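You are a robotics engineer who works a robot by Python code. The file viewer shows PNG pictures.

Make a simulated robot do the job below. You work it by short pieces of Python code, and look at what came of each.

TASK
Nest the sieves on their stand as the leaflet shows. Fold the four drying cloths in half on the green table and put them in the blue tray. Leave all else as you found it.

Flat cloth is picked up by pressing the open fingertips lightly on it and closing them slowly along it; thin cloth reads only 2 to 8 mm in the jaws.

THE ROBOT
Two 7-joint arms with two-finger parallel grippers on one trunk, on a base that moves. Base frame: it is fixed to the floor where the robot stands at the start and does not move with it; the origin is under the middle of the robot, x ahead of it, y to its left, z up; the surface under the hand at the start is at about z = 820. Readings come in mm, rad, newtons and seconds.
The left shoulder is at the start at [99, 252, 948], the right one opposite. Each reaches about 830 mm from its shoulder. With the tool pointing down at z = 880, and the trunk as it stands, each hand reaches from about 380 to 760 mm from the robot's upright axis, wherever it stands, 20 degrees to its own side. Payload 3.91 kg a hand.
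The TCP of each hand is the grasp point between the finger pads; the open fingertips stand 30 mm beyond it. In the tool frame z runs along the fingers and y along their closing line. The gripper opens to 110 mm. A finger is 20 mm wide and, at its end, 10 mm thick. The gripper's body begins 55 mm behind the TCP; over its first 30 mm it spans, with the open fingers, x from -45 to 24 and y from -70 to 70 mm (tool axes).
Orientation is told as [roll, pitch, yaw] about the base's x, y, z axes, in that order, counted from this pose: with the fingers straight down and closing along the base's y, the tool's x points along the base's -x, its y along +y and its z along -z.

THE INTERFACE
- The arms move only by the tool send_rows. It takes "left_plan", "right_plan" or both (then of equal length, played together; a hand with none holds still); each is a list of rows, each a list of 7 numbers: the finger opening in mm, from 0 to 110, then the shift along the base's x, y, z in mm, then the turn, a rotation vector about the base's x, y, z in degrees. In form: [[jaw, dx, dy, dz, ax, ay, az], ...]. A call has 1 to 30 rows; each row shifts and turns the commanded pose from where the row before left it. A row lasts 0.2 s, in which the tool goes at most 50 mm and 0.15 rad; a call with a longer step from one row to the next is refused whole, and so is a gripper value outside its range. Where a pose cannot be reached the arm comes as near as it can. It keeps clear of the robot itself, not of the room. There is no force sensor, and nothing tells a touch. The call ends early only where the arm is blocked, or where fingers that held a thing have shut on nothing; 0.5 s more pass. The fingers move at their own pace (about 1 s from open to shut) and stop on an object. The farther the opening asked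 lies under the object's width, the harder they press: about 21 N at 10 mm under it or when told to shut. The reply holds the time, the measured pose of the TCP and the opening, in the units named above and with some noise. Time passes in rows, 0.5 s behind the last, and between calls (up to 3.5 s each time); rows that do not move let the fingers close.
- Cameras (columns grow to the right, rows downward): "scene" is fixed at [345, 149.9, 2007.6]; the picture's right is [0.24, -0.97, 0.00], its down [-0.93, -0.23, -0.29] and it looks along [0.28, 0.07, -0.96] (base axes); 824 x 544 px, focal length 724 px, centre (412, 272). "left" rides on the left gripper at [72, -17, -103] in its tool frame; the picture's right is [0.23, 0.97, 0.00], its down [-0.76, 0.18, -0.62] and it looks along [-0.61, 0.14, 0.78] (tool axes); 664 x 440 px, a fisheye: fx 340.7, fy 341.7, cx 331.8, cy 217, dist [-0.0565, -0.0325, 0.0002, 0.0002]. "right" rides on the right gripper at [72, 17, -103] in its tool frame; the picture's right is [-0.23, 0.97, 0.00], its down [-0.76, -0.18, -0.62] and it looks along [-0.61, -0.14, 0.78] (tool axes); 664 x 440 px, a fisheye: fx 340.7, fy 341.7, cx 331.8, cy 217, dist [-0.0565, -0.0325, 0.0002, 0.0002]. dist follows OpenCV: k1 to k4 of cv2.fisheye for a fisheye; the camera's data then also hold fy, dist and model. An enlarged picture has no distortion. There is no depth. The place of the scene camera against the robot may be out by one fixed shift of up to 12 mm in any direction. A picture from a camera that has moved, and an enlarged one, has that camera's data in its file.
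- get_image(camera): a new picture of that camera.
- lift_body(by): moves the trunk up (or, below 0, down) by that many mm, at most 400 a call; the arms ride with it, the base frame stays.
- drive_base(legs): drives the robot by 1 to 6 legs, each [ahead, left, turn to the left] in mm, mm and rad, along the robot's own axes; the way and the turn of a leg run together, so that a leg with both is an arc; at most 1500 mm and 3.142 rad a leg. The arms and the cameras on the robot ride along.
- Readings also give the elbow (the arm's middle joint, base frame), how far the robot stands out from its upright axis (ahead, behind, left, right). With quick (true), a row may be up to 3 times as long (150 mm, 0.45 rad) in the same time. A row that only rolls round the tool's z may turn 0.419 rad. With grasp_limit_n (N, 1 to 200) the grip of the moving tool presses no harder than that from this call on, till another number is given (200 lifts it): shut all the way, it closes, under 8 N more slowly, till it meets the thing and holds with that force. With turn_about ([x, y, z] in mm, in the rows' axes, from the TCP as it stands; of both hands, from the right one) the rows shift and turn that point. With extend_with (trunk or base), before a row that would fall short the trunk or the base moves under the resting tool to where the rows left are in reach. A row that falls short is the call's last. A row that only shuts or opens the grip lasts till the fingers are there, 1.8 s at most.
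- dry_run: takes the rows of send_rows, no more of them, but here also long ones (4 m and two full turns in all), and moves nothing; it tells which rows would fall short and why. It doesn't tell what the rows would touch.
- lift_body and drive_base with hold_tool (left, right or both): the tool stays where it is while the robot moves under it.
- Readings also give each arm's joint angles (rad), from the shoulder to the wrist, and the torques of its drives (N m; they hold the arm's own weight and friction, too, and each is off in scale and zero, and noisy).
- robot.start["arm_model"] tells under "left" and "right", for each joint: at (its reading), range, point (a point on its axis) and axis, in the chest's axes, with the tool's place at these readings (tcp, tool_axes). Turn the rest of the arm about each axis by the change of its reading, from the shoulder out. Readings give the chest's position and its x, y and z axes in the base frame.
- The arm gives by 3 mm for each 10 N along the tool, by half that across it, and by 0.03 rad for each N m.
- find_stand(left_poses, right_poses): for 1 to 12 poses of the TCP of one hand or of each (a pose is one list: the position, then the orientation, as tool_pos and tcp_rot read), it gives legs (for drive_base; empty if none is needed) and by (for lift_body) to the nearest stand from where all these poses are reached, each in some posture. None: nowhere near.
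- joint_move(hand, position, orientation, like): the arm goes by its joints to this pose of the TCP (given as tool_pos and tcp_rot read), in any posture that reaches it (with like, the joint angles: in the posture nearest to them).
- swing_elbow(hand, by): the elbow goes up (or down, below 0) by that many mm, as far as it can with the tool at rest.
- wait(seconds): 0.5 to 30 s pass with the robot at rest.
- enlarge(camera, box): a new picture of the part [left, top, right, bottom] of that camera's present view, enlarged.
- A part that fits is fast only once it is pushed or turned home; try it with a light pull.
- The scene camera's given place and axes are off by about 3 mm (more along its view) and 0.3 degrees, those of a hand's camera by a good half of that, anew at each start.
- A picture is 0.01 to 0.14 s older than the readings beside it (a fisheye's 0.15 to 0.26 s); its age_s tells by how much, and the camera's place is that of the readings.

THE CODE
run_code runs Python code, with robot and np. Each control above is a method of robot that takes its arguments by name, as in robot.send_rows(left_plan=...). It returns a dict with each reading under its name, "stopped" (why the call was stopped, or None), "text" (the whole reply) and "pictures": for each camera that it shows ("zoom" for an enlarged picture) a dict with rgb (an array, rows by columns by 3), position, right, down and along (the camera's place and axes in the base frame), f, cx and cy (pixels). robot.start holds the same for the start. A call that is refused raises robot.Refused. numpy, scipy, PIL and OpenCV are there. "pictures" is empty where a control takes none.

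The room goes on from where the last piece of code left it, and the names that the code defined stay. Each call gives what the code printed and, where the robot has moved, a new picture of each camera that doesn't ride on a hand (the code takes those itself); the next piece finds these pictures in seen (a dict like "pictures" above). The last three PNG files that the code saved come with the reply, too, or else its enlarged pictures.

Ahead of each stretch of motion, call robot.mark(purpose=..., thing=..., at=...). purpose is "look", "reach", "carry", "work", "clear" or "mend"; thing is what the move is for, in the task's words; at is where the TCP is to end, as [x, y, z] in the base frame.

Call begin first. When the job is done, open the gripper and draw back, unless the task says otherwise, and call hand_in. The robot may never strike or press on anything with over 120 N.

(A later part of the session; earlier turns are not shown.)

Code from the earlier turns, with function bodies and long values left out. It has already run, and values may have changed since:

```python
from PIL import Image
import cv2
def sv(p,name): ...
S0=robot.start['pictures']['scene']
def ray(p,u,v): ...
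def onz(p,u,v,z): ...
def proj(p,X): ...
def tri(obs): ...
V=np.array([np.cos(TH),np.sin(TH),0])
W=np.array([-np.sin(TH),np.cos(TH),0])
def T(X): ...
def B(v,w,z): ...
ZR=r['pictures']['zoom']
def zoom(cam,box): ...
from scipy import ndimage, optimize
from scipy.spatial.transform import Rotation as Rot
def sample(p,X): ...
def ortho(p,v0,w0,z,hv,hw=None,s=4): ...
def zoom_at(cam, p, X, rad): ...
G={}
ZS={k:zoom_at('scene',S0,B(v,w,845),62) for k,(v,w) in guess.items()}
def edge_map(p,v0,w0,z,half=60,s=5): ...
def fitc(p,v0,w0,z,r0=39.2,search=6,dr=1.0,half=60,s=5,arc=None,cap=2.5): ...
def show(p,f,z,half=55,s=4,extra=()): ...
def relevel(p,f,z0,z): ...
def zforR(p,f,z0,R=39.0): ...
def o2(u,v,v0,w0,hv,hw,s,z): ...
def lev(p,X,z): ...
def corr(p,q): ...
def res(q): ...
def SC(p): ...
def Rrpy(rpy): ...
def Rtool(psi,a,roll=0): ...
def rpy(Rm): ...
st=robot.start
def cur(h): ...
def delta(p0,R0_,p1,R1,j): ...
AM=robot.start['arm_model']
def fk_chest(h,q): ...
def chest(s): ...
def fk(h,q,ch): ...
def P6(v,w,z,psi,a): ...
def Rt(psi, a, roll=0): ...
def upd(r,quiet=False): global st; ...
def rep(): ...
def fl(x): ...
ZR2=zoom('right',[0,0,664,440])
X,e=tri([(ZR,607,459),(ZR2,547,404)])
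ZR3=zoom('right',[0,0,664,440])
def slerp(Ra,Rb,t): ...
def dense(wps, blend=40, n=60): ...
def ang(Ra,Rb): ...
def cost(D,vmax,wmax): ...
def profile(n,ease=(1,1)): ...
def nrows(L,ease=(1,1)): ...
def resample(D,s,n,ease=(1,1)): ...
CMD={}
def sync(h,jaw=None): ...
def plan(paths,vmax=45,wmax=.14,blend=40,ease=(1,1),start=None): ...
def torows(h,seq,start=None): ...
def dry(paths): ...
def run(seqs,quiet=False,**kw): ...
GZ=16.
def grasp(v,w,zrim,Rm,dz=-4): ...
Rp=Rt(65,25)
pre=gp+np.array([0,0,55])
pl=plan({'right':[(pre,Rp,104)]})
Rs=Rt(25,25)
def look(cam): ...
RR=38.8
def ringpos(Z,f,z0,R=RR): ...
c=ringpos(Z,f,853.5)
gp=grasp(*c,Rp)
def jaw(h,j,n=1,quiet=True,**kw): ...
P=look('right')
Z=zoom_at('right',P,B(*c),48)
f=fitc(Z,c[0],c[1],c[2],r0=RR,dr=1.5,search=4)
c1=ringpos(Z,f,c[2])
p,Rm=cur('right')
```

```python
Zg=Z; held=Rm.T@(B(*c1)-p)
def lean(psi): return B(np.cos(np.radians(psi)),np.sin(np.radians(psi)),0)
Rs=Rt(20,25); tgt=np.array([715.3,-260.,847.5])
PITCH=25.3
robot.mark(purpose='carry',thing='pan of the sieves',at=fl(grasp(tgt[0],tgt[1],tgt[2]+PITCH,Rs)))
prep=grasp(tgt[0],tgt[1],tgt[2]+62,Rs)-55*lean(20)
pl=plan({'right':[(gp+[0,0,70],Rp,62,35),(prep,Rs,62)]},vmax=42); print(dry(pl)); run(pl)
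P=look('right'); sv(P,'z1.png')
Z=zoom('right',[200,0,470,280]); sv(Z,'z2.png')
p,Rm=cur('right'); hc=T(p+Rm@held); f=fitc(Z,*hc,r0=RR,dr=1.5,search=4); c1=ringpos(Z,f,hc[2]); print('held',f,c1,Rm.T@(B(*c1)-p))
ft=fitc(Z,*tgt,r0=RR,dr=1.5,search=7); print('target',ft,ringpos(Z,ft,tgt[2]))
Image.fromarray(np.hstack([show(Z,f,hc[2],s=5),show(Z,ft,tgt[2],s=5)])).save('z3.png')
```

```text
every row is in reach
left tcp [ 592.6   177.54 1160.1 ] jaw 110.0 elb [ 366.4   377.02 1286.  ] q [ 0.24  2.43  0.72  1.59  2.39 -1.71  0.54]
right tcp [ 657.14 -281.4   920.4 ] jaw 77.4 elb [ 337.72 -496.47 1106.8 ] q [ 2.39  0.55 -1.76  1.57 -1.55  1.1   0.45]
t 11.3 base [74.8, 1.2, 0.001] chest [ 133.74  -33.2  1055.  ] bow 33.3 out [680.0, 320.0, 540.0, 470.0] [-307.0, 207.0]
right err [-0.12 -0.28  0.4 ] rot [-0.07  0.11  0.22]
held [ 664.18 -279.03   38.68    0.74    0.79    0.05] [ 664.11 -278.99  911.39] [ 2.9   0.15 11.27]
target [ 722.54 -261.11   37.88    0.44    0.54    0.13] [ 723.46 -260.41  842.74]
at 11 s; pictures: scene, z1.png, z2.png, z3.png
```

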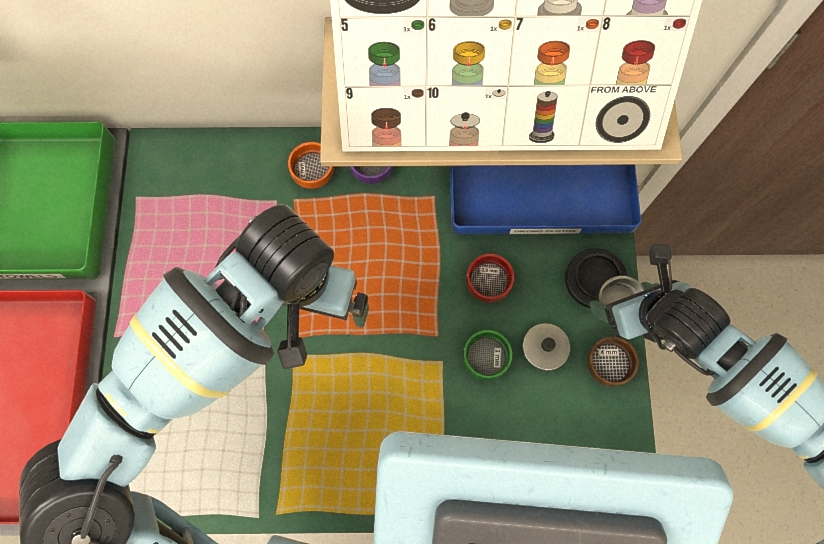

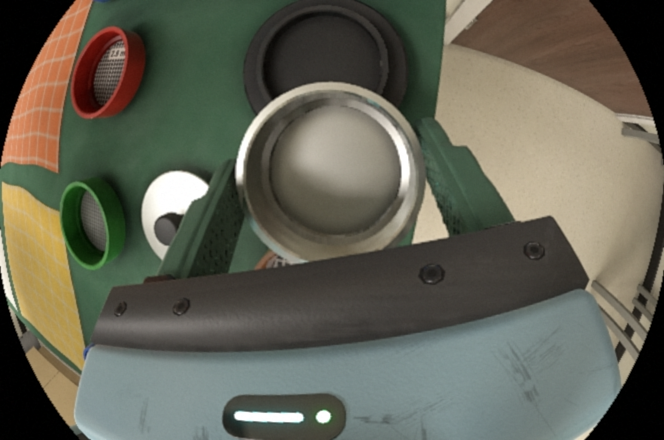

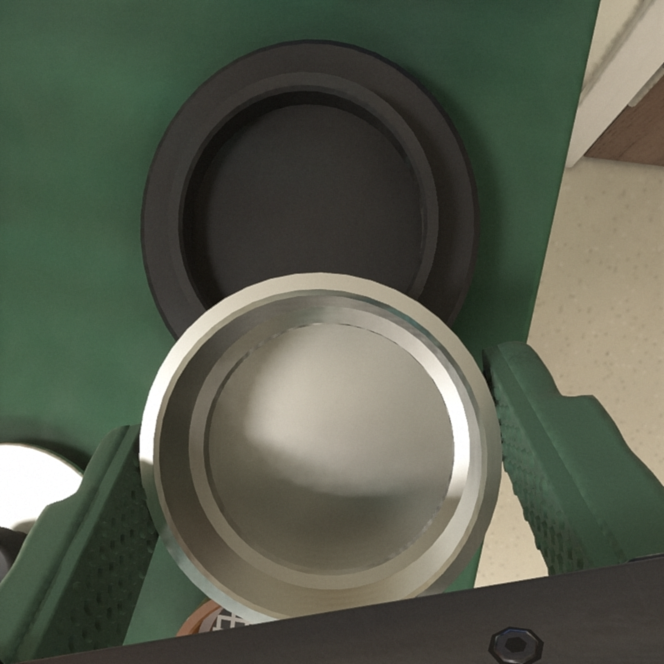

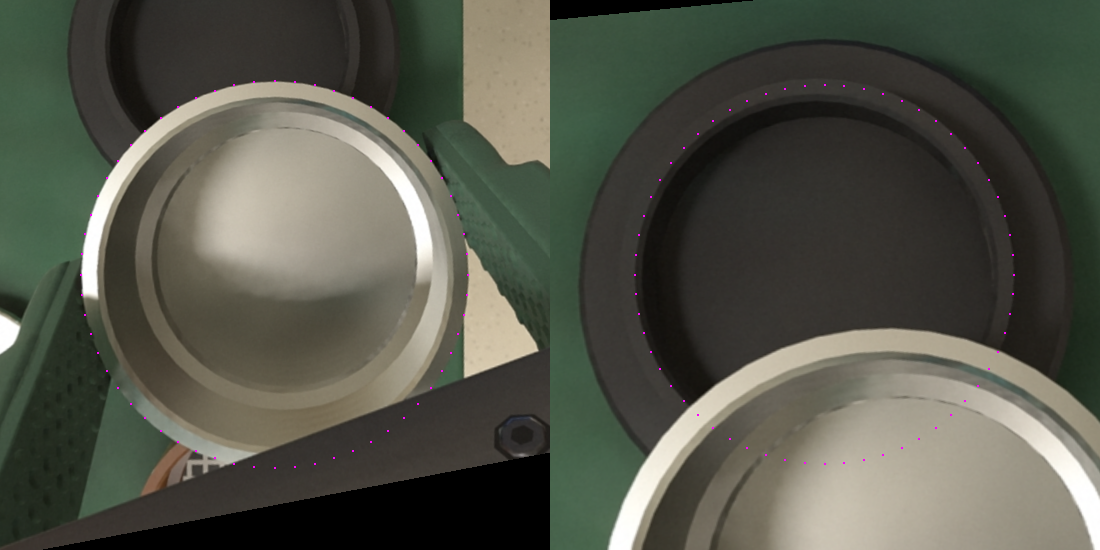

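```python
def avgzoom(cam,box,n=4):
    zs=[zoom(cam,box) for _ in range(n)]; z=dict(zs[0]); z['rgb']=np.mean([a['rgb'].astype(np.float32) for a in zs],0); 
    for k in ('position','right','down','along'): z[k]=np.mean([a[k] for a in zs],0)
    return z
Zt=avgzoom('right',[235,0,415,130])
Ze=dict(Zt); Ze['rgb']=np.clip((Zt['rgb']-20)*4.5,1,255)
def polar(p,v0,w0,z,r0=28,r1=54,s=12):
    a=np.radians(np.arange(-180,180,.4)); r=np.arange(r1,r0,-1/s)
    X=(v0+r[:,None]*np.cos(a))[...,None]*V+(w0+r[:,None]*np.sin(a))[...,None]*W+[0,0,z]
    return np.clip(sample(p,X),0,255).astype(np.uint8)
for r0 in (38.8,36.0,34.8):
    print(r0,fitc(Ze,723.5,-260,846,r0=r0,dr=.4,search=2,arc=(-95,130)))
Image.fromarray(ortho(Ze,723.5,-260,846,56,s=8)).save('z1.png')
Image.fromarray(np.vstack([polar(Ze,723.5,-260,846),polar(Z,c1[0],c1[1],c1[2],26,44),polar(Zg,381.64,-148.12,854.22,26,44)])).save('z2.png')
```

```text
38.8 [ 722.66 -260.9    38.18    0.71    0.76    0.14]
36.0 [ 722.4  -259.43   35.46    0.93    0.89    0.04]
34.8 [ 722.45 -259.39   35.41    0.94    0.91    0.04]
at 11 s; pictures: z1.png, z2.png
```

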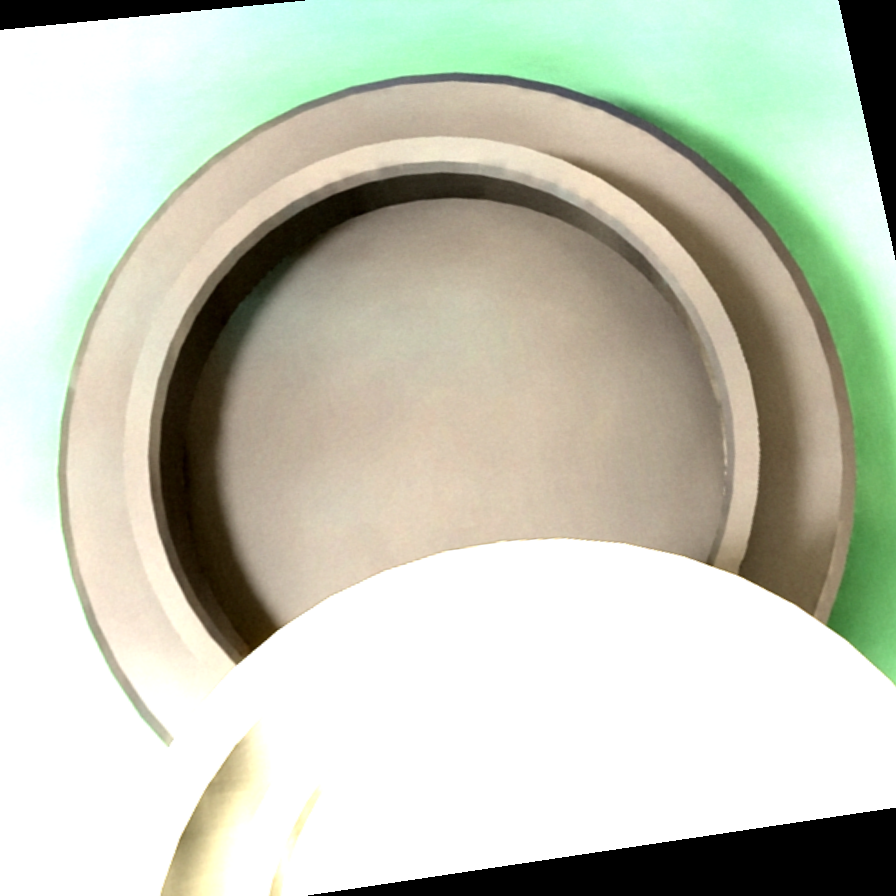

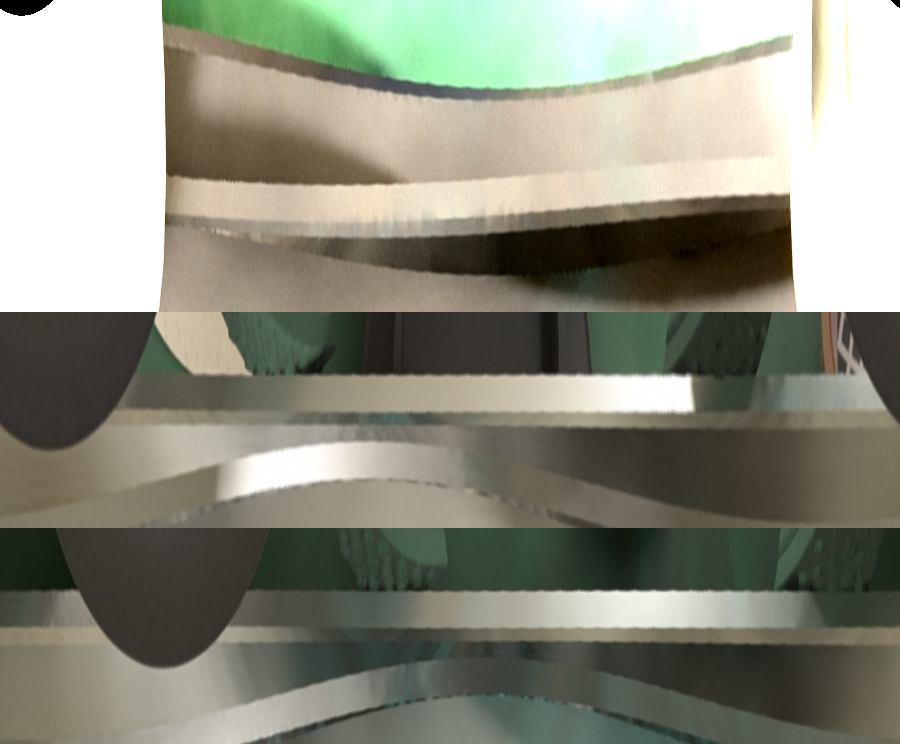

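```python
print(T(Ze['position']))
ft=fitc(Ze,722.7,-259.3,846,r0=39.75,dr=.33,search=.8,arc=(-100,100)); print(ft,ringpos(Ze,ft,846))
ft2=fitc(Ze,722.6,-259.3,846,r0=36.6,dr=.33,search=.8,arc=(-100,100)); print(ft2,ringpos(Ze,ft2,846,35.75))
for k in ('red','green'):
    z=zoom_at('right',P,B(G[k][0]+6,G[k][1],853),50); f=fitc(z,G[k][0]+6,G[k][1],853.5,r0=RR,dr=1.5,search=7); print(k,f,ringpos(z,f,853.5),G[k][:2])
Zh=avgzoom('right',[225,70,440,275])
for r0 in (38.8,35.75): 
    f=fitc(Zh,*c1,r0=r0,dr=.33,search=.8); print(f,ringpos(Zh,f,c1[2],r0))
    f=fitc(Zg,381.64,-148.12,854.22,r0=r0,dr=.33,search=.8); print('  g',f,ringpos(Zg,f,854.22,r0))
print(T(Zh['position']),T(Zg['position']),T(Z['position']))
```

```text
[ 684.45 -290.12 1043.9 ]
[ 722.65 -259.25   39.75    0.83    0.95    0.05] [ 721.74 -259.98  850.71]
[ 722.7  -259.23   36.62    0.95    0.9     0.05] [ 721.8  -259.96  850.69]
red [720.2  -77.    39.13   0.95   1.     0.05] [719.89 -78.8  855.11] [712.71 -78.4 ]
green [589.47 -68.55  38.87   0.94   1.     0.1 ] [589.64 -68.96 853.85] [582.8 -69.6]
[ 664.12 -278.99   38.79    0.75    0.8     0.05] [ 664.12 -278.98  911.35]
  g [ 381.65 -148.12   38.79    0.79    0.81    0.05] [ 381.64 -148.12  854.18]
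[ 664.03 -279.05   35.77    0.8     0.84    0.05] [ 664.04 -279.05  911.47]
  g [ 381.61 -148.17   35.74    0.83    0.86    0.05] [ 381.6  -148.18  854.19]
[ 684.45 -290.12 1043.9 ] [ 404.48 -141.82  986.5 ] [ 684.45 -290.12 1043.9 ]
at 11 s; pictures: 084_zoom.png, 085_zoom.png, 086_zoom.png
```

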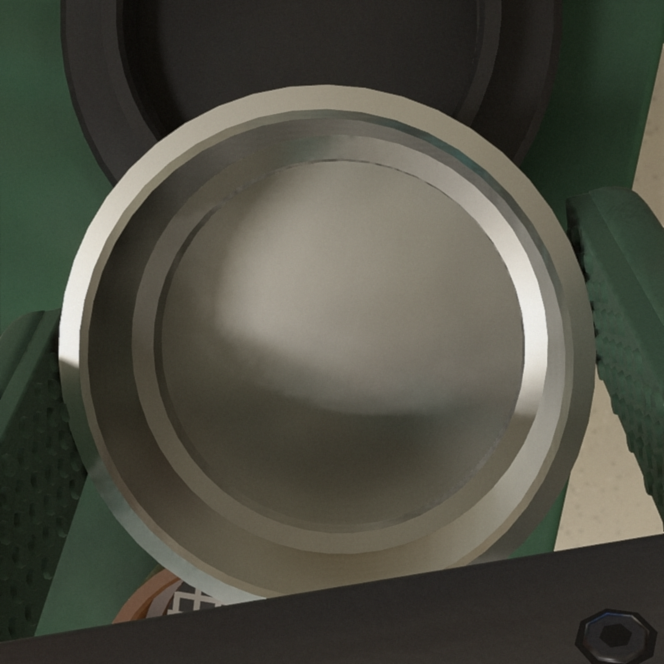

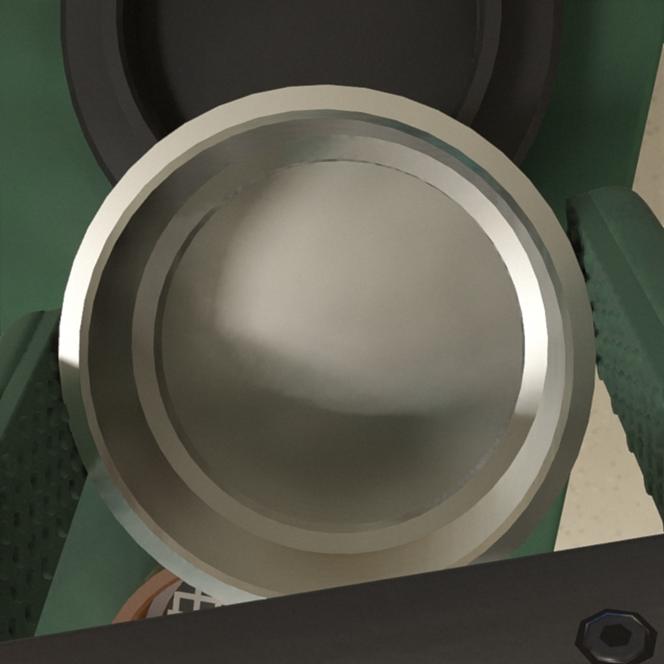

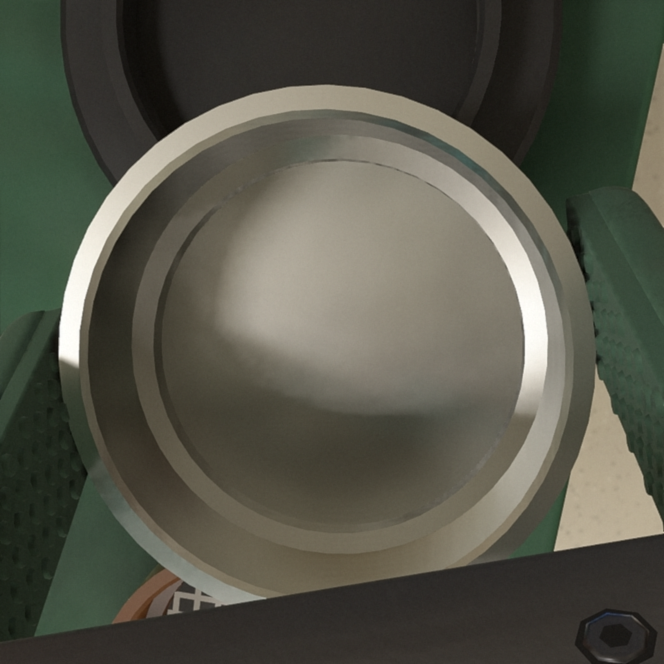

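```python
tg=np.array([721.77,-259.97,850.7]); hd=np.array([664.08,-279.02,911.4])
p0=CMD['right'][0].copy()
seat=p0+B(tg[0]-hd[0],tg[1]-hd[1],tg[2]+PITCH-hd[2]); print(T(seat))
run(plan({'right':[(seat+[0,0,30],Rs,62,15),(seat+[0,0,12],Rs,62)]},vmax=25))
def scenezoom(v,w,z,rad=70):
    return SC(zoom_at('scene',SC(S0),B(v,w,z),rad))
Zs=scenezoom(715,-260,865); sv(Zs,'z1.png')
Zh=zoom('right',[200,0,470,280]); sv(Zh,'z2.png')
```

```text
[ 714.95 -262.07  884.6 ]
left tcp [ 592.7   177.51 1160.1 ] jaw 110.0 elb [ 366.4   377.02 1286.  ] q [ 0.24  2.43  0.72  1.59  2.39 -1.71  0.54]
right tcp [ 714.58 -262.45  896.1 ] jaw 77.4 elb [ 375.08 -449.16 1086.  ] q [ 2.3   0.37 -1.75  1.27 -1.54  1.08  0.32]
t 12.8 base [74.8, 1.2, 0.001] chest [ 133.74  -33.2  1055.  ] bow 33.3 out [730.0, 320.0, 540.0, 420.0] [-307.0, 207.0]
right err [-0.37 -0.37 -0.5 ] rot [-0.07  0.11  0.28]
at 13 s; pictures: scene, z1.png, z2.png
```

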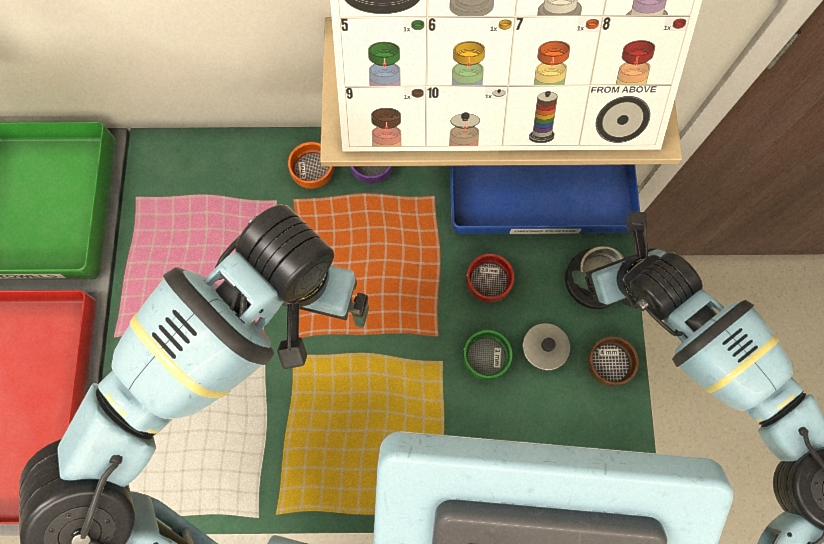

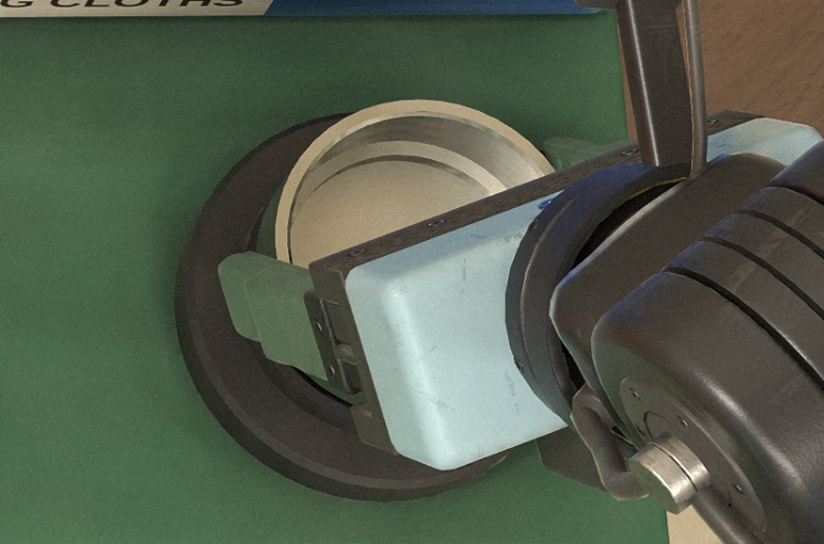

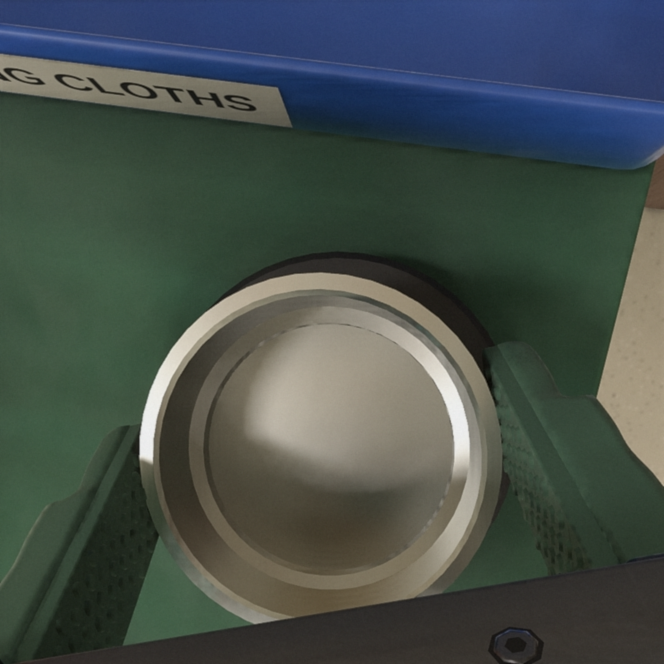

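```python
f=fitc(Zs,715,-260,884.4,r0=RR,dr=0,search=4,arc=(-50,100)); print(f)
f2=fitc(Zs,715,-260,884.4,r0=RR,dr=.7,search=4,arc=(-50,100)); print(f2)
fs=fitc(SC(ZS['stand']),715,-260,848,r0=RR,dr=.33,search=2); print(fs)
Image.fromarray(show(Zs,f,884.4,s=6)).save('z1.png')
print(st['right_joint torques'])
```

```text
[ 715.04 -259.66   38.8     0.98    0.98    0.1 ]
[ 714.66 -259.82   39.15    0.98    0.98    0.05]
[ 715.06 -259.86   38.81    0.89    0.99    0.05]
[21.99, -0.68, 9.83, -2.09, -0.34, -0.51, -0.05]
at 13 s; pictures: z1.png
```

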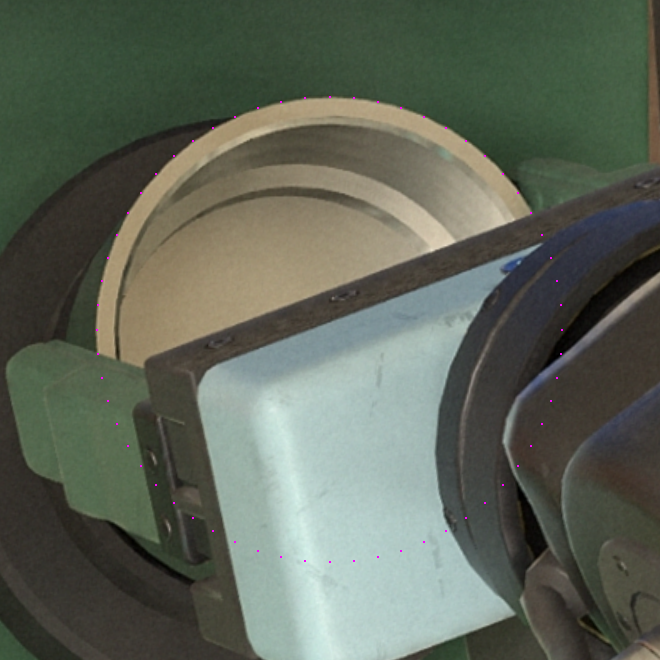

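```python
def force(h,s1,s0):
    p,Rm,Pj,A=fk(h,s1[h+'_joint angles'],chest(s1))
    J=np.cross(A,(p-Pj)/1000.)
    d=np.array(s1[h+'_joint torques'])-np.array(s0[h+'_joint torques'])
    return T(-np.linalg.lstsq(J,d,rcond=None)[0])
s_free=st
robot.mark(purpose='work',thing='pan of the sieves',at=fl(seat-[0,0,3]))
run(plan({'right':[(seat-[0,0,3],Rs,62)]},vmax=5))
print(force('right',st,s_free),st['right_joint torques'])
Zs=scenezoom(715,-260,865); sv(Zs,'z1.png')
Zh=zoom('right',[200,0,470,280]); sv(Zh,'z2.png')
p,Rm=cur('right'); hc=T(p+Rm@held); f=fitc(Zh,*hc,r0=RR,dr=1,search=3); c1=ringpos(Zh,f,hc[2]); print('held',f,c1,Rm.T@(B(*c1)-p))
print(fitc(Zs,715,-260,873,r0=RR,dr=0,search=4,arc=(-50,100)))
```

```text
left tcp [ 592.43  177.68 1160.1 ] jaw 110.0 elb [ 366.01  377.12 1286.9 ] q [ 0.23  2.43  0.72  1.59  2.39 -1.71  0.54]
right tcp [ 715.26 -262.2   882.9 ] jaw 77.4 elb [ 376.49 -447.65 1083.1 ] q [ 2.29  0.37 -1.77  1.27 -1.54  1.04  0.33]
t 14.0 base [74.8, 1.2, 0.001] chest [ 133.33  -32.79 1056.7 ] bow 33.2 out [730.0, 320.0, 540.0, 420.0] [-307.0, 207.0]
right err [ 0.3  -0.13  1.3 ] rot [0.11 0.03 0.33]
[3.51 0.34 1.95] [20.49, -0.46, 8.31, -0.81, -0.31, -0.42, -0.05]
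held [ 722.11 -259.79   38.77    0.77    0.82    0.05] [ 722.1  -259.78  874.24] [ 2.91  0.12 10.92]
[ 715.68 -259.44   38.8     0.98    0.98    0.06]
at 14 s; pictures: scene, z1.png, z2.png
```

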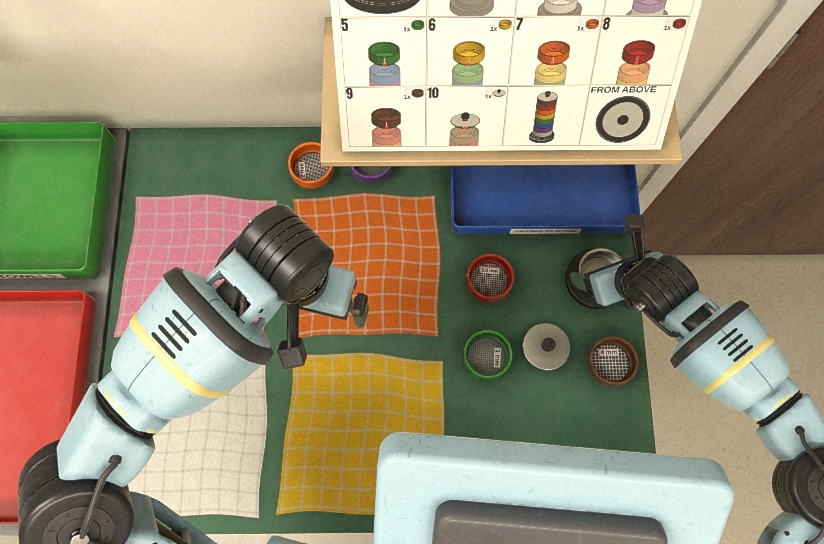

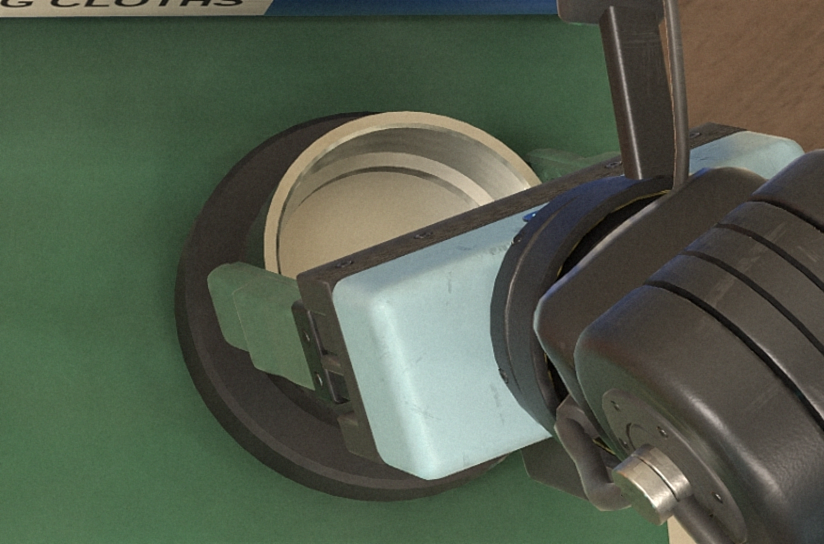

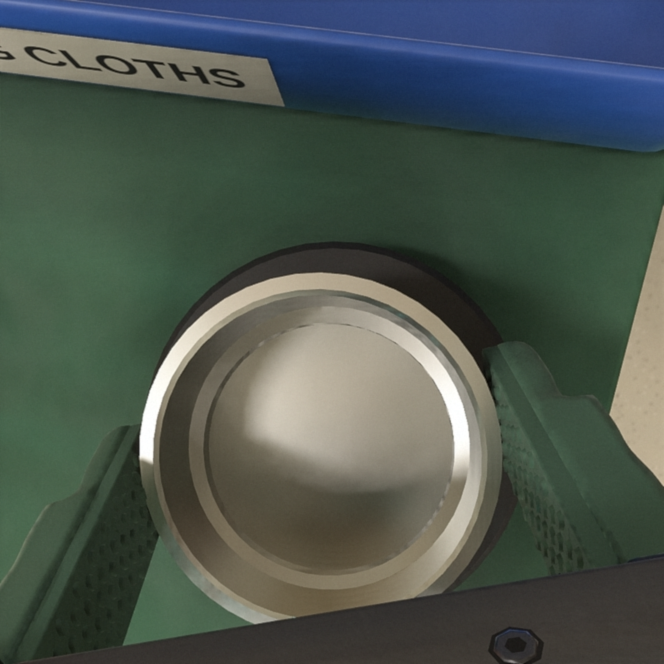

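```python
s_touch=st
run(plan({'right':[(seat-[0,0,7],Rs,62)]},vmax=4))
print(force('right',st,s_free),st['right_joint torques'])
Zs_p=scenezoom(715,-260,865); Zh_p=zoom('right',[200,0,470,280])
p,Rm=cur('right'); hc=T(p+Rm@held); f=fitc(Zh_p,*hc,r0=RR,dr=1,search=3); c1=ringpos(Zh_p,f,hc[2]); print('held',f,c1,Rm.T@(B(*c1)-p))
print(fitc(Zs_p,715,-260,872,r0=RR,dr=0,search=4,arc=(-50,100)),fitc(Zs_p,715,-260,835,r0=51,dr=1.5,search=3,arc=(60,200)))
run(plan({'right':[(seat+[0,0,2.5],Rs,62)]},vmax=6))
print(force('right',st,s_free),st['right_joint torques'])
Zs=scenezoom(715,-260,865); Zh=zoom('right',[200,0,470,280])
p,Rm=cur('right'); hc=T(p+Rm@held); f=fitc(Zh,*hc,r0=RR,dr=1,search=3); c1=ringpos(Zh,f,hc[2]); print('held',f,c1,Rm.T@(B(*c1)-p))
print(fitc(Zs,715,-260,872,r0=RR,dr=0,search=4,arc=(-50,100)),fitc(Zs,715,-260,835,r0=51,dr=1.5,search=3,arc=(60,200)))
Image.fromarray(np.hstack([Zs_p['rgb'][:,100:600],Zs['rgb'][:,100:600]])).save('z1.png')
Image.fromarray(np.hstack([Zh_p['rgb'][:,100:600],Zh['rgb'][:,100:600]])).save('z2.png')
```

```text
left tcp [ 592.12  177.66 1160.2 ] jaw 110.0 elb [ 366.01  377.12 1286.9 ] q [ 0.23  2.43  0.72  1.59  2.39 -1.71  0.54]
right tcp [ 715.18 -262.49  882.6 ] jaw 77.4 elb [ 376.27 -448.53 1081.9 ] q [ 2.28  0.37 -1.77  1.27 -1.53  1.04  0.32]
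t 14.8 base [74.8, 1.2, 0.001] chest [ 132.89  -32.89 1056.7 ] bow 33.2 out [730.0, 320.0, 540.0, 420.0] [-307.0, 207.0]
right err [ 0.23 -0.42  5.  ] rot [0.35 0.12 0.17]
[ 0.46 -0.68 10.5 ] [15.6, -1.17, 5.89, -0.66, -0.35, -0.09, -0.07]
held [ 722.11 -259.82   38.79    0.77    0.8     0.04] [ 722.1  -259.81  874.01] [ 3.07 -0.08 10.93]
[ 715.34 -259.44   38.8     0.98    0.98    0.05] [ 711.44 -256.44   51.14    0.83    1.      0.04]
left tcp [ 592.63  177.64 1160.1 ] jaw 110.0 elb [ 366.01  377.12 1286.9 ] q [ 0.24  2.43  0.72  1.59  2.39 -1.71  0.54]
right tcp [ 714.92 -262.33  886.6 ] jaw 77.4 elb [ 376.29 -448.43 1085.1 ] q [ 2.29  0.37 -1.77  1.27 -1.54  1.05  0.33]
t 15.8 base [74.8, 1.2, 0.001] chest [ 133.5   -32.93 1056.5 ] bow 33.2 out [730.0, 320.0, 540.0, 420.0] [-307.0, 207.0]
right err [-0.04 -0.25 -0.5 ] rot [-0.07  0.11  0.28]
[ 3.5   1.18 -2.11] [22.84, 0.21, 9.89, -1.52, -0.2, -0.62, 0.05]
held [ 721.73 -259.75   38.86    0.78    0.82    0.05] [ 721.76 -259.77  878.21] [ 3.1  -0.03 10.68]
[ 716.21 -260.26   38.8     0.98    0.98    0.1 ] [ 711.43 -256.43   51.12    0.79    0.94    0.05]
at 16 s; pictures: scene, z1.png, z2.png
```

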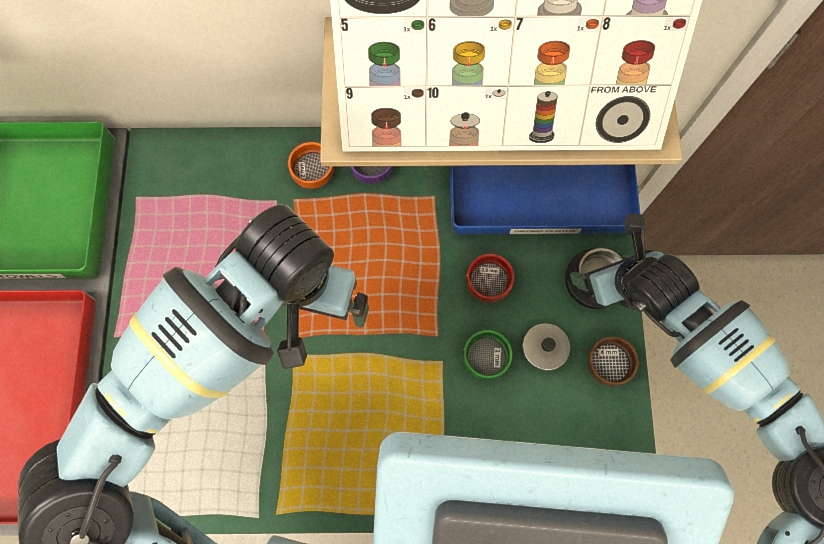

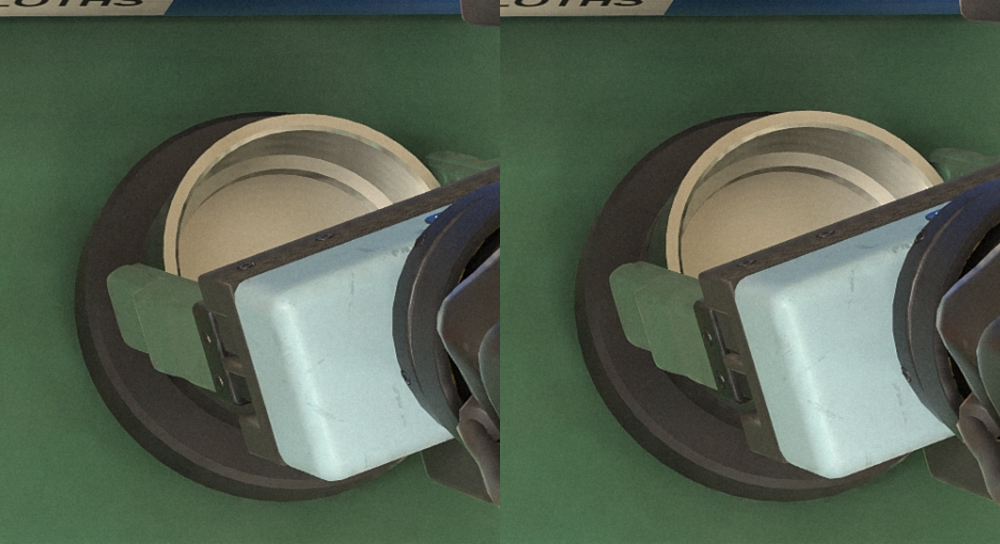

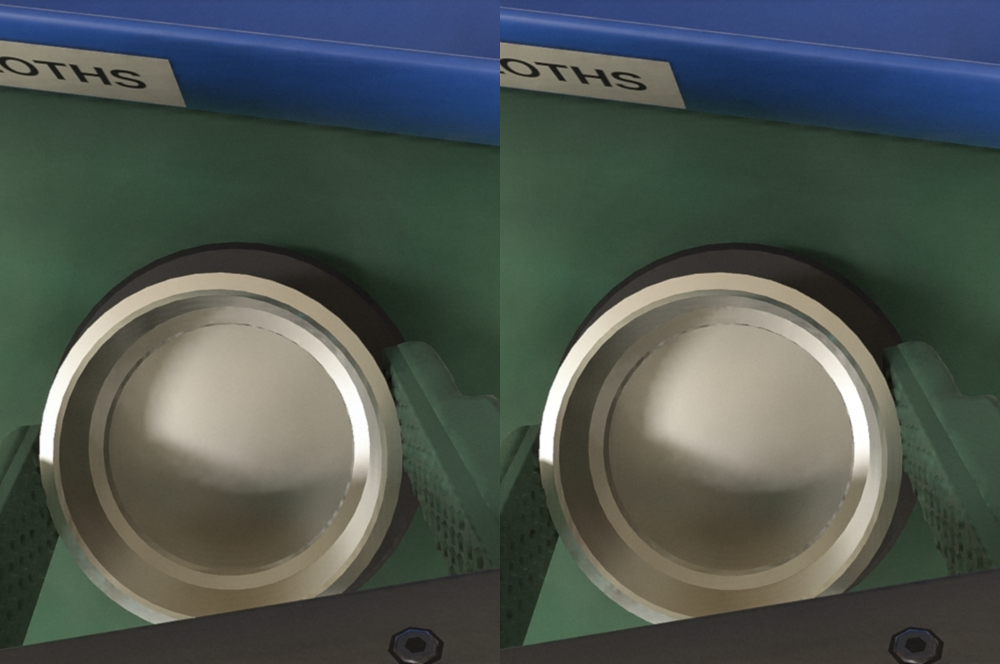

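```python
pl=plan({'right':[(seat+[0,0,14],Rs,62)]},vmax=10)['right']
pl+=plan({'right':[(seat-[0,0,12],Rs,62)]},vmax=6,start={'right':pl[-1]})['right']
run({'right':pl})
print(force('right',st,s_free))
Zs_p=scenezoom(715,-260,865); Zh_p=zoom('right',[200,0,470,280])
p,Rm=cur('right'); hc=T(p+Rm@held); f=fitc(Zh_p,*hc,r0=RR,dr=1,search=3); c1=ringpos(Zh_p,f,hc[2]); print('held',f,c1,Rm.T@(B(*c1)-p))
print(fitc(Zs_p,715,-260,872,r0=RR,dr=0,search=4,arc=(-50,100)),fitc(Zs_p,715,-260,835,r0=51,dr=1.5,search=3,arc=(60,200)))
run(plan({'right':[(seat,Rs,62)]},vmax=5))
print(force('right',st,s_free))
Zs=scenezoom(715,-260,865); Zh=zoom('right',[200,0,470,280])
p,Rm=cur('right'); hc=T(p+Rm@held); f=fitc(Zh,*hc,r0=RR,dr=1,search=3); c1=ringpos(Zh,f,hc[2]); print('held',f,c1,Rm.T@(B(*c1)-p))
print(fitc(Zs,715,-260,872,r0=RR,dr=0,search=4,arc=(-50,100)),fitc(Zs,715,-260,835,r0=51,dr=1.5,search=3,arc=(60,200)))
Image.fromarray(np.hstack([Zh_p['rgb'][:,100:600],Zh['rgb'][:,100:600]])).save('z2.png')
```

```text
left tcp [ 591.51  177.71 1160.6 ] jaw 110.0 elb [ 366.01  377.12 1286.9 ] q [ 0.23  2.43  0.72  1.59  2.39 -1.71  0.54]
right tcp [ 714.31 -262.28  882.2 ] jaw 77.4 elb [ 376.01 -449.59 1081.1 ] q [ 2.28  0.37 -1.77  1.28 -1.55  1.04  0.33]
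t 17.9 base [74.8, 1.2, 0.001] chest [ 132.21  -32.72 1056.8 ] bow 33.2 out [730.0, 320.0, 540.0, 420.0] [-307.0, 207.0]
right err [-0.64 -0.2   9.6 ] rot [ 0.3  -0.26  0.22]
[ 2.01 -0.91 15.03]
held [ 721.41 -259.8    38.85    0.79    0.81    0.04] [ 721.43 -259.81  873.84] [ 3.22  0.16 10.79]
[ 714.53 -259.39   38.8     0.98    0.99    0.05] [ 711.41 -256.38   51.09    0.82    0.98    0.04]
left tcp [ 592.99  177.44 1160.3 ] jaw 110.0 elb [ 366.01  377.12 1286.9 ] q [ 0.24  2.43  0.72  1.59  2.39 -1.71  0.54]
right tcp [ 714.63 -262.25  884.  ] jaw 77.4 elb [ 376.15 -448.6  1083.1 ] q [ 2.29  0.37 -1.76  1.27 -1.54  1.06  0.33]
t 19.1 base [74.8, 1.2, 0.001] chest [ 133.59  -32.96 1056.5 ] bow 33.2 out [730.0, 310.0, 540.0, 420.0] [-307.0, 207.0]
right err [-0.33 -0.18 -0.6 ] rot [-0.07  0.11  0.28]
[ 0.23 -0.92 -0.74]
held [ 721.22 -259.83   38.9     0.78    0.8     0.05] [ 721.27 -259.86  875.77] [ 2.95  0.06 10.44]
[ 715.01 -259.72   38.8     0.98    0.98    0.05] [ 711.36 -256.35   51.04    0.8     0.99    0.05]
at 19 s; pictures: scene, z2.png
```

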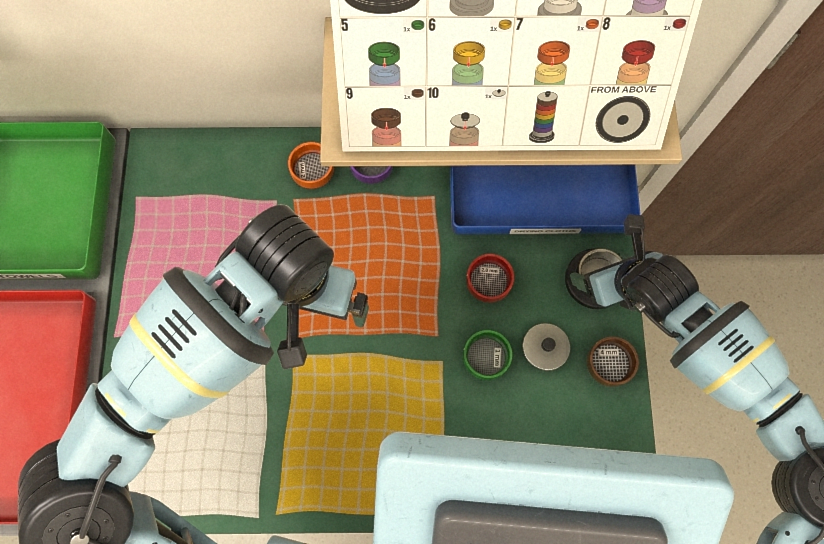

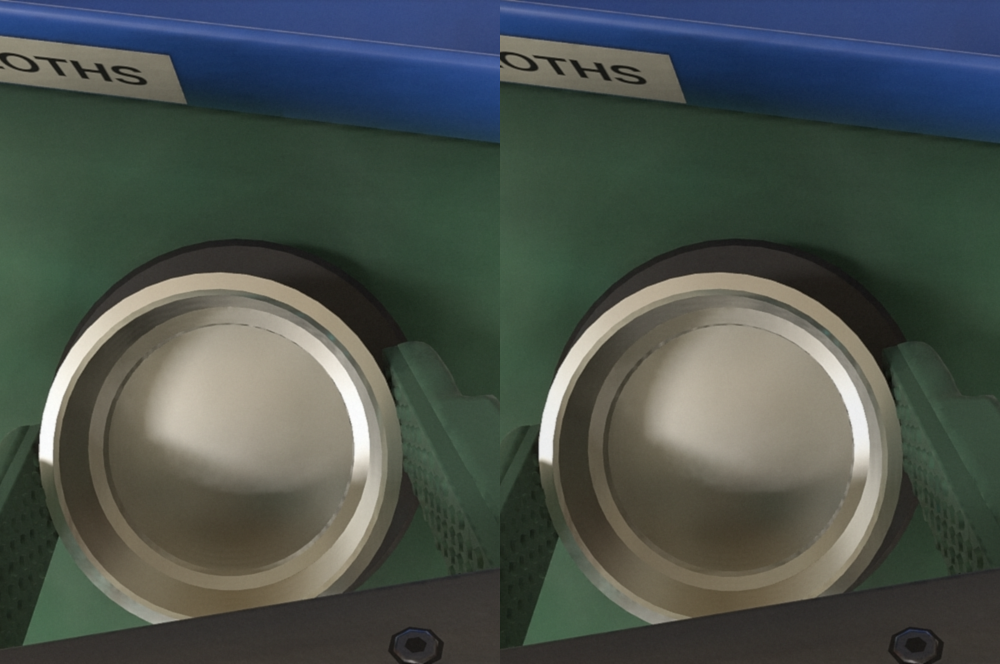

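```python
run({'right':[(seat-[0,0,2.2],Rs,62)]},quiet=True)
robot.mark(purpose='clear',thing='pan of the sieves',at=fl(B(470,-290,975)))
jaw('right',98)
p1=CMD['right'][0]; Rw=Rt(45,25)
pl=plan({'right':[(p1+B(-25,-9,50),Rs,98,25),(B(470,-290,975),Rw,98)]}); print(dry(pl)); run(pl)
Zs=scenezoom(715,-260,865); sv(Zs,'z1.png')
print(fitc(Zs,715,-260,872,r0=RR,dr=0.4,search=3))
def ik(h,p,Rm,q0,ch=None,elb=None,wq=0.02):
    ch=ch or chest(st); lim=np.array(AM[h]['range'])
    def rs(q):
        a,b,P,_=fk(h,q,ch); e=np.r_[(a-p)/10,Rot.from_matrix(b@Rm.T).as_rotvec()*20,(q-q0)*wq]
        return e if elb is None else np.r_[e,(P[3][2]-elb)/500]
    s=optimize.least_squares(rs,np.clip(q0,lim[:,0]+.021,lim[:,1]-.021),bounds=(lim[:,0]+.02,lim[:,1]-.02))
    return s.x,np.linalg.norm(s.fun[:6])
qL=np.array(st['left_joint angles'])
for tp,Rm in [(B(650,180,1020),Rt(-10,35)),(B(700,250,1000),Rt(-10,35)),(B(700,350,1000),Rt(-10,35))]:
  for el in (1100,1180):
    q,e=ik('left',tp,Rm,np.array([2.3,.55,1.76,1.57,1.55,1.1,-.45]),elb=el); print(T(tp),q,e)
    for t in (.25,.5,.75):
        a,b,Pj,_=fk('left',qL+(q-qL)*t,chest(st)); print('   ',T(a),T(Pj[3]),T(b[:,2]))
```

```text
every row is in reach
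left tcp [ 592.89  177.47 1160.2 ] jaw 110.0 elb [ 366.01  377.12 1286.9 ] q [ 0.24  2.43  0.72  1.59  2.39 -1.71  0.54]
right tcp [ 469.76 -290.14  974.7 ] jaw 98.3 elb [ 215.54 -581.82 1119.  ] q [ 2.53  0.99 -1.66  2.2  -1.36  1.21  0.19]
t 22.5 base [74.8, 1.2, 0.001] chest [ 133.57  -33.06 1055.8 ] bow 33.3 out [510.0, 320.0, 540.0, 580.0] [-307.0, 207.0]
right err [-0.24 -0.14 -0.3 ] rot [-0.25 -0.15  0.03]
[ 714.49 -259.51   38.87    1.      1.      0.05]
[ 650.  180. 1020.] [ 2.95 -0.38  2.13  1.96  1.56  1.26 -1.47] 7.393028954480572
    [ 434.25  331.33 1483.53] [ 276.63  525.48 1123.3 ] [ 0.62 -0.72  0.31]
    [ 132.55  712.71 1301.25] [405.84 468.   970.17] [-0.52  0.36  0.77]
    [434.9  685.69 862.72] [ 538.38  263.39 1074.68] [-0.14  0.71 -0.69]
[ 650.  180. 1020.] [ 2.95 -0.38  2.13  1.96  1.56  1.26 -1.47] 7.393028942958343
    [ 434.25  331.33 1483.53] [ 276.63  525.48 1123.3 ] [ 0.62 -0.72  0.31]
    [ 132.55  712.71 1301.25] [405.84 468.   970.17] [-0.52  0.36  0.77]
    [434.9  685.69 862.72] [ 538.38  263.39 1074.68] [-0.14  0.71 -0.69]
[ 700.  250. 1000.] [ 2.95 -0.38  2.16  1.95  1.59  1.01 -1.47] 0.7539254737349849
    [ 434.52  329.96 1473.78] [ 276.47  525.5  1123.32] [ 0.63 -0.73  0.26]
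    [ 140.77  700.17 1309.86] [405.65 468.07 969.91] [-0.47  0.28  0.83]
    [425.43 701.94 881.09] [ 538.45  263.27 1074.2 ] [-0.21  0.8  -0.57]
[ 700.  250. 1000.] [ 2.95 -0.38  2.16  1.95  1.59  1.01 -1.47] 0.7539253674024593
    [ 434.52  329.96 1473.78] [ 276.47  525.5  1123.32] [ 0.63 -0.73  0.26]
    [ 140.77  700.17 1309.86] [405.65 468.07 969.91] [-0.47  0.28  0.83]
    [425.43 701.94 881.09] [ 538.45  263.27 1074.2 ] [-0.21  0.8  -0.57]
[ 700.  350. 1000.] [ 2.3  -0.25  1.39  1.87  1.98  1.7  -1.48] 3.6507822544884426e-05
    [ 552.91  301.31 1426.09] [ 291.67  519.62 1132.15] [ 0.65 -0.74  0.15]
    [ 347.03  651.63 1420.64] [376.15 482.68 952.96] [-0.09  0.29  0.95]
    [ 461.83  743.89 1047.66] [518.01 296.86 950.05] [-0.07  0.96 -0.28]
[ 700.  350. 1000.] [ 2.59 -0.26  1.69  1.87  1.78  1.43 -1.57] 4.1753041483692165e-05
    [ 505.59  312.61 1453.72] [ 283.86  521.48 1132.42] [ 0.65 -0.73  0.19]
    [ 246.28  676.62 1398.82] [384.89 480.87 964.49] [-0.27  0.28  0.92]
    [412.67 755.06 989.79] [ 530.61  293.35 1003.75] [-0.18  0.9  -0.4 ]
at 22 s; pictures: scene, z1.png
```

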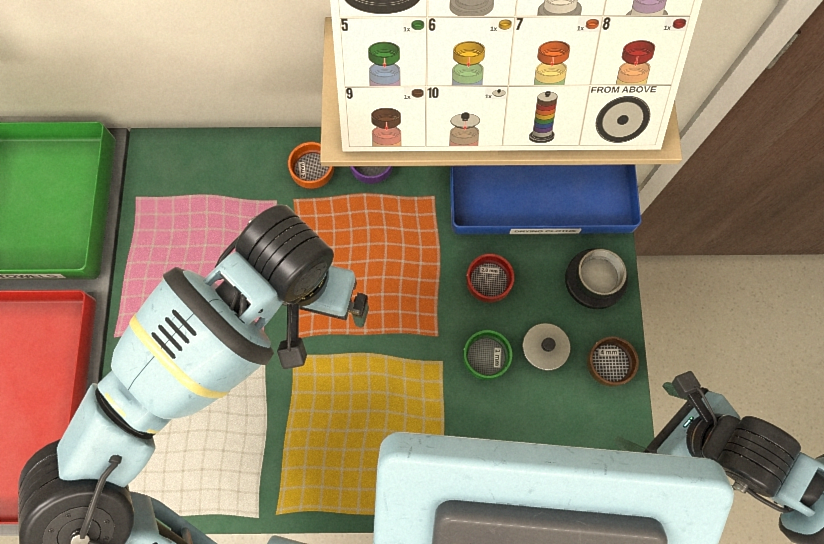

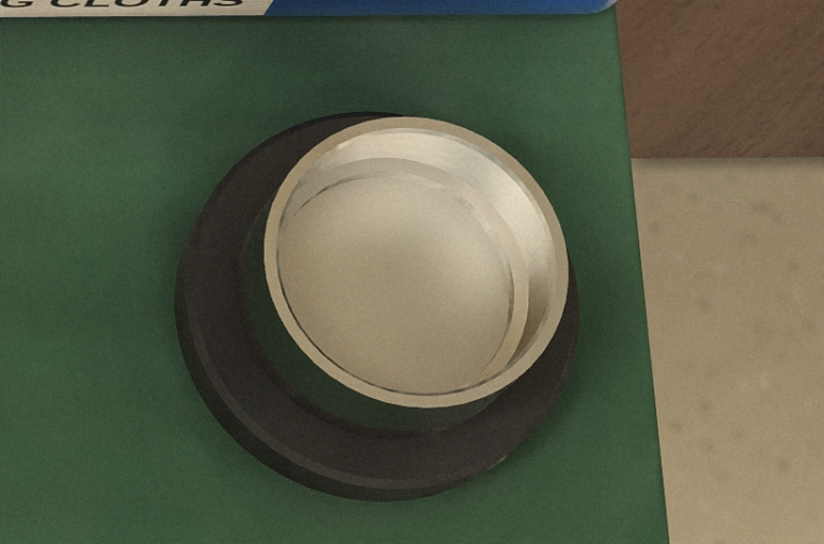

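```python
qR=np.array([2.3,.55,-1.76,1.57,-1.55,1.1,.45])
print(fk_chest('left',qR)[:2],fk_chest('right',qR)[:2])
def sweep(h,qa,qb,ts=(.15,.3,.5,.7,.85)):
    for t in ts:
        a,b,Pj,_=fk(h,qa+(qb-qa)*t,chest(st)); print('   tcp',T(a).round(),'wr',T(Pj[5]).round(),'el',T(Pj[3]).round())
for name,Rm,seed in [('far,natural',Rt(-10,35),qR),('near,flipwrist',Rtool(-10,35),np.array([2.5,.55,-1.76,1.57,1.6,-1.1,.45])),('far,flipwrist',Rt(-10,35),np.array([2.5,.55,-1.76,1.57,1.6,-1.1,2.8])),('near,natural',Rtool(-10,35),np.array([2.5,.55,-1.76,1.57,-1.55,1.1,2.8]))]:
  for tp in (B(650,250,1050),):
    q,e=ik('left',tp,Rm,seed,elb=1150); print(name,T(tp),q,e); sweep('left',qL,q)
# what the present posture can do by rows
for nm,F in (('near',Rtool),('far',Rt)):
    Ra=F(-12,35); Rb=F(-42,35)
    print(nm,dry({'left':[(B(620,180,1100),F(-12,20) if nm=='near' else Rtool(-100,0),100),(B(700,170,980),Ra,100),(grasp(860,135,890,Ra),Ra,100),(grasp(928,123,853,Ra),Ra,100),(grasp(800,100,920,Ra),Ra,100),(grasp(715,-260,930,Rb),Rb,100)]}))
```

```text
(array([562.06, 112.62, 154.7 ]), array([[ 0.46, -0.5 ,  0.74],
       [-0.5 , -0.83, -0.25],
       [ 0.73, -0.26, -0.63]])) (array([ 562.13, -112.53,  154.57]), array([[ 0.46,  0.5 ,  0.74],
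       [ 0.5 , -0.83,  0.25],
       [ 0.73,  0.26, -0.63]]))
far,natural [ 650.  250. 1050.] [ 2.95  1.35 -1.92  2.09 -1.65  1.43  0.79] 0.0017485429849101025
   tcp [ 679.  347. 1227.] wr [ 548.  316. 1361.] el [ 284.  445. 1268.]
   tcp [ 690.  470. 1292.] wr [ 509.  422. 1320.] el [ 231.  498. 1209.]
   tcp [ 681.  439. 1295.] wr [ 505.  470. 1230.] el [ 227.  534. 1113.]
   tcp [ 652.  263. 1198.] wr [ 540.  415. 1180.] el [ 282.  534. 1058.]
   tcp [ 631.  196. 1087.] wr [ 554.  339. 1184.] el [ 332.  518. 1064.]
near,flipwrist [ 650.  250. 1050.] [ 2.95  1.35 -1.92  2.09  1.49 -1.43  0.79] 0.0017488212777194499
   tcp [ 579.  314. 1174.] wr [ 548.  316. 1361.] el [ 284.  445. 1268.]
   tcp [ 557.  409. 1137.] wr [ 509.  422. 1320.] el [ 231.  498. 1209.]
   tcp [ 564.  435. 1053.] wr [ 505.  470. 1230.] el [ 227.  534. 1113.]
   tcp [ 608.  368. 1009.] wr [ 540.  415. 1180.] el [ 282.  534. 1058.]
   tcp [ 637.  300. 1018.] wr [ 554.  339. 1184.] el [ 332.  518. 1064.]
far,flipwrist [ 650.  250. 1050.] [ 2.95  1.44 -2.    1.75  1.92 -1.25  2.98] 12.860477851043614
   tcp [ 585.  311. 1184.] wr [ 551.  326. 1371.] el [ 284.  443. 1271.]
   tcp [ 565.  413. 1158.] wr [ 508.  450. 1335.] el [ 227.  495. 1215.]
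   tcp [ 573.  459. 1077.] wr [ 500.  530. 1237.] el [ 215.  533. 1120.]
   tcp [ 623.  408. 1021.] wr [ 549.  505. 1167.] el [ 263.  537. 1057.]
   tcp [ 661.  344. 1019.] wr [ 588.  445. 1163.] el [ 311.  526. 1053.]
near,natural [ 650.  250. 1050.] [ 2.95  1.44 -2.    1.75 -1.22  1.25  2.98] 12.86030670243121
   tcp [ 676.  355. 1231.] wr [ 551.  326. 1371.] el [ 284.  443. 1271.]
   tcp [ 682.  511. 1291.] wr [ 508.  450. 1335.] el [ 227.  495. 1215.]
   tcp [ 681.  550. 1291.] wr [ 500.  530. 1237.] el [ 215.  533. 1120.]
   tcp [ 702.  404. 1218.] wr [ 549.  505. 1167.] el [ 263.  537. 1057.]
   tcp [ 693.  292. 1124.] wr [ 588.  445. 1163.] el [ 311.  526. 1053.]
near left hand would fall short: row 4, 6 (row 4: joint 2 at its end (1 is at the shoulder); short by 5.0 mm and 0.0 rad; another posture of the arm reaches the last pose; with extend_with the robot looks for a place from which the rows are in reach)
far left hand would fall short: row 4, 6 (row 4: joint 2 at its end (1 is at the shoulder); short by 4.0 mm and 0.0 rad; another posture of the arm reaches the last pose; with extend_with the robot looks for a place from which the rows are in reach)
at 22 s; pictures: scene
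```

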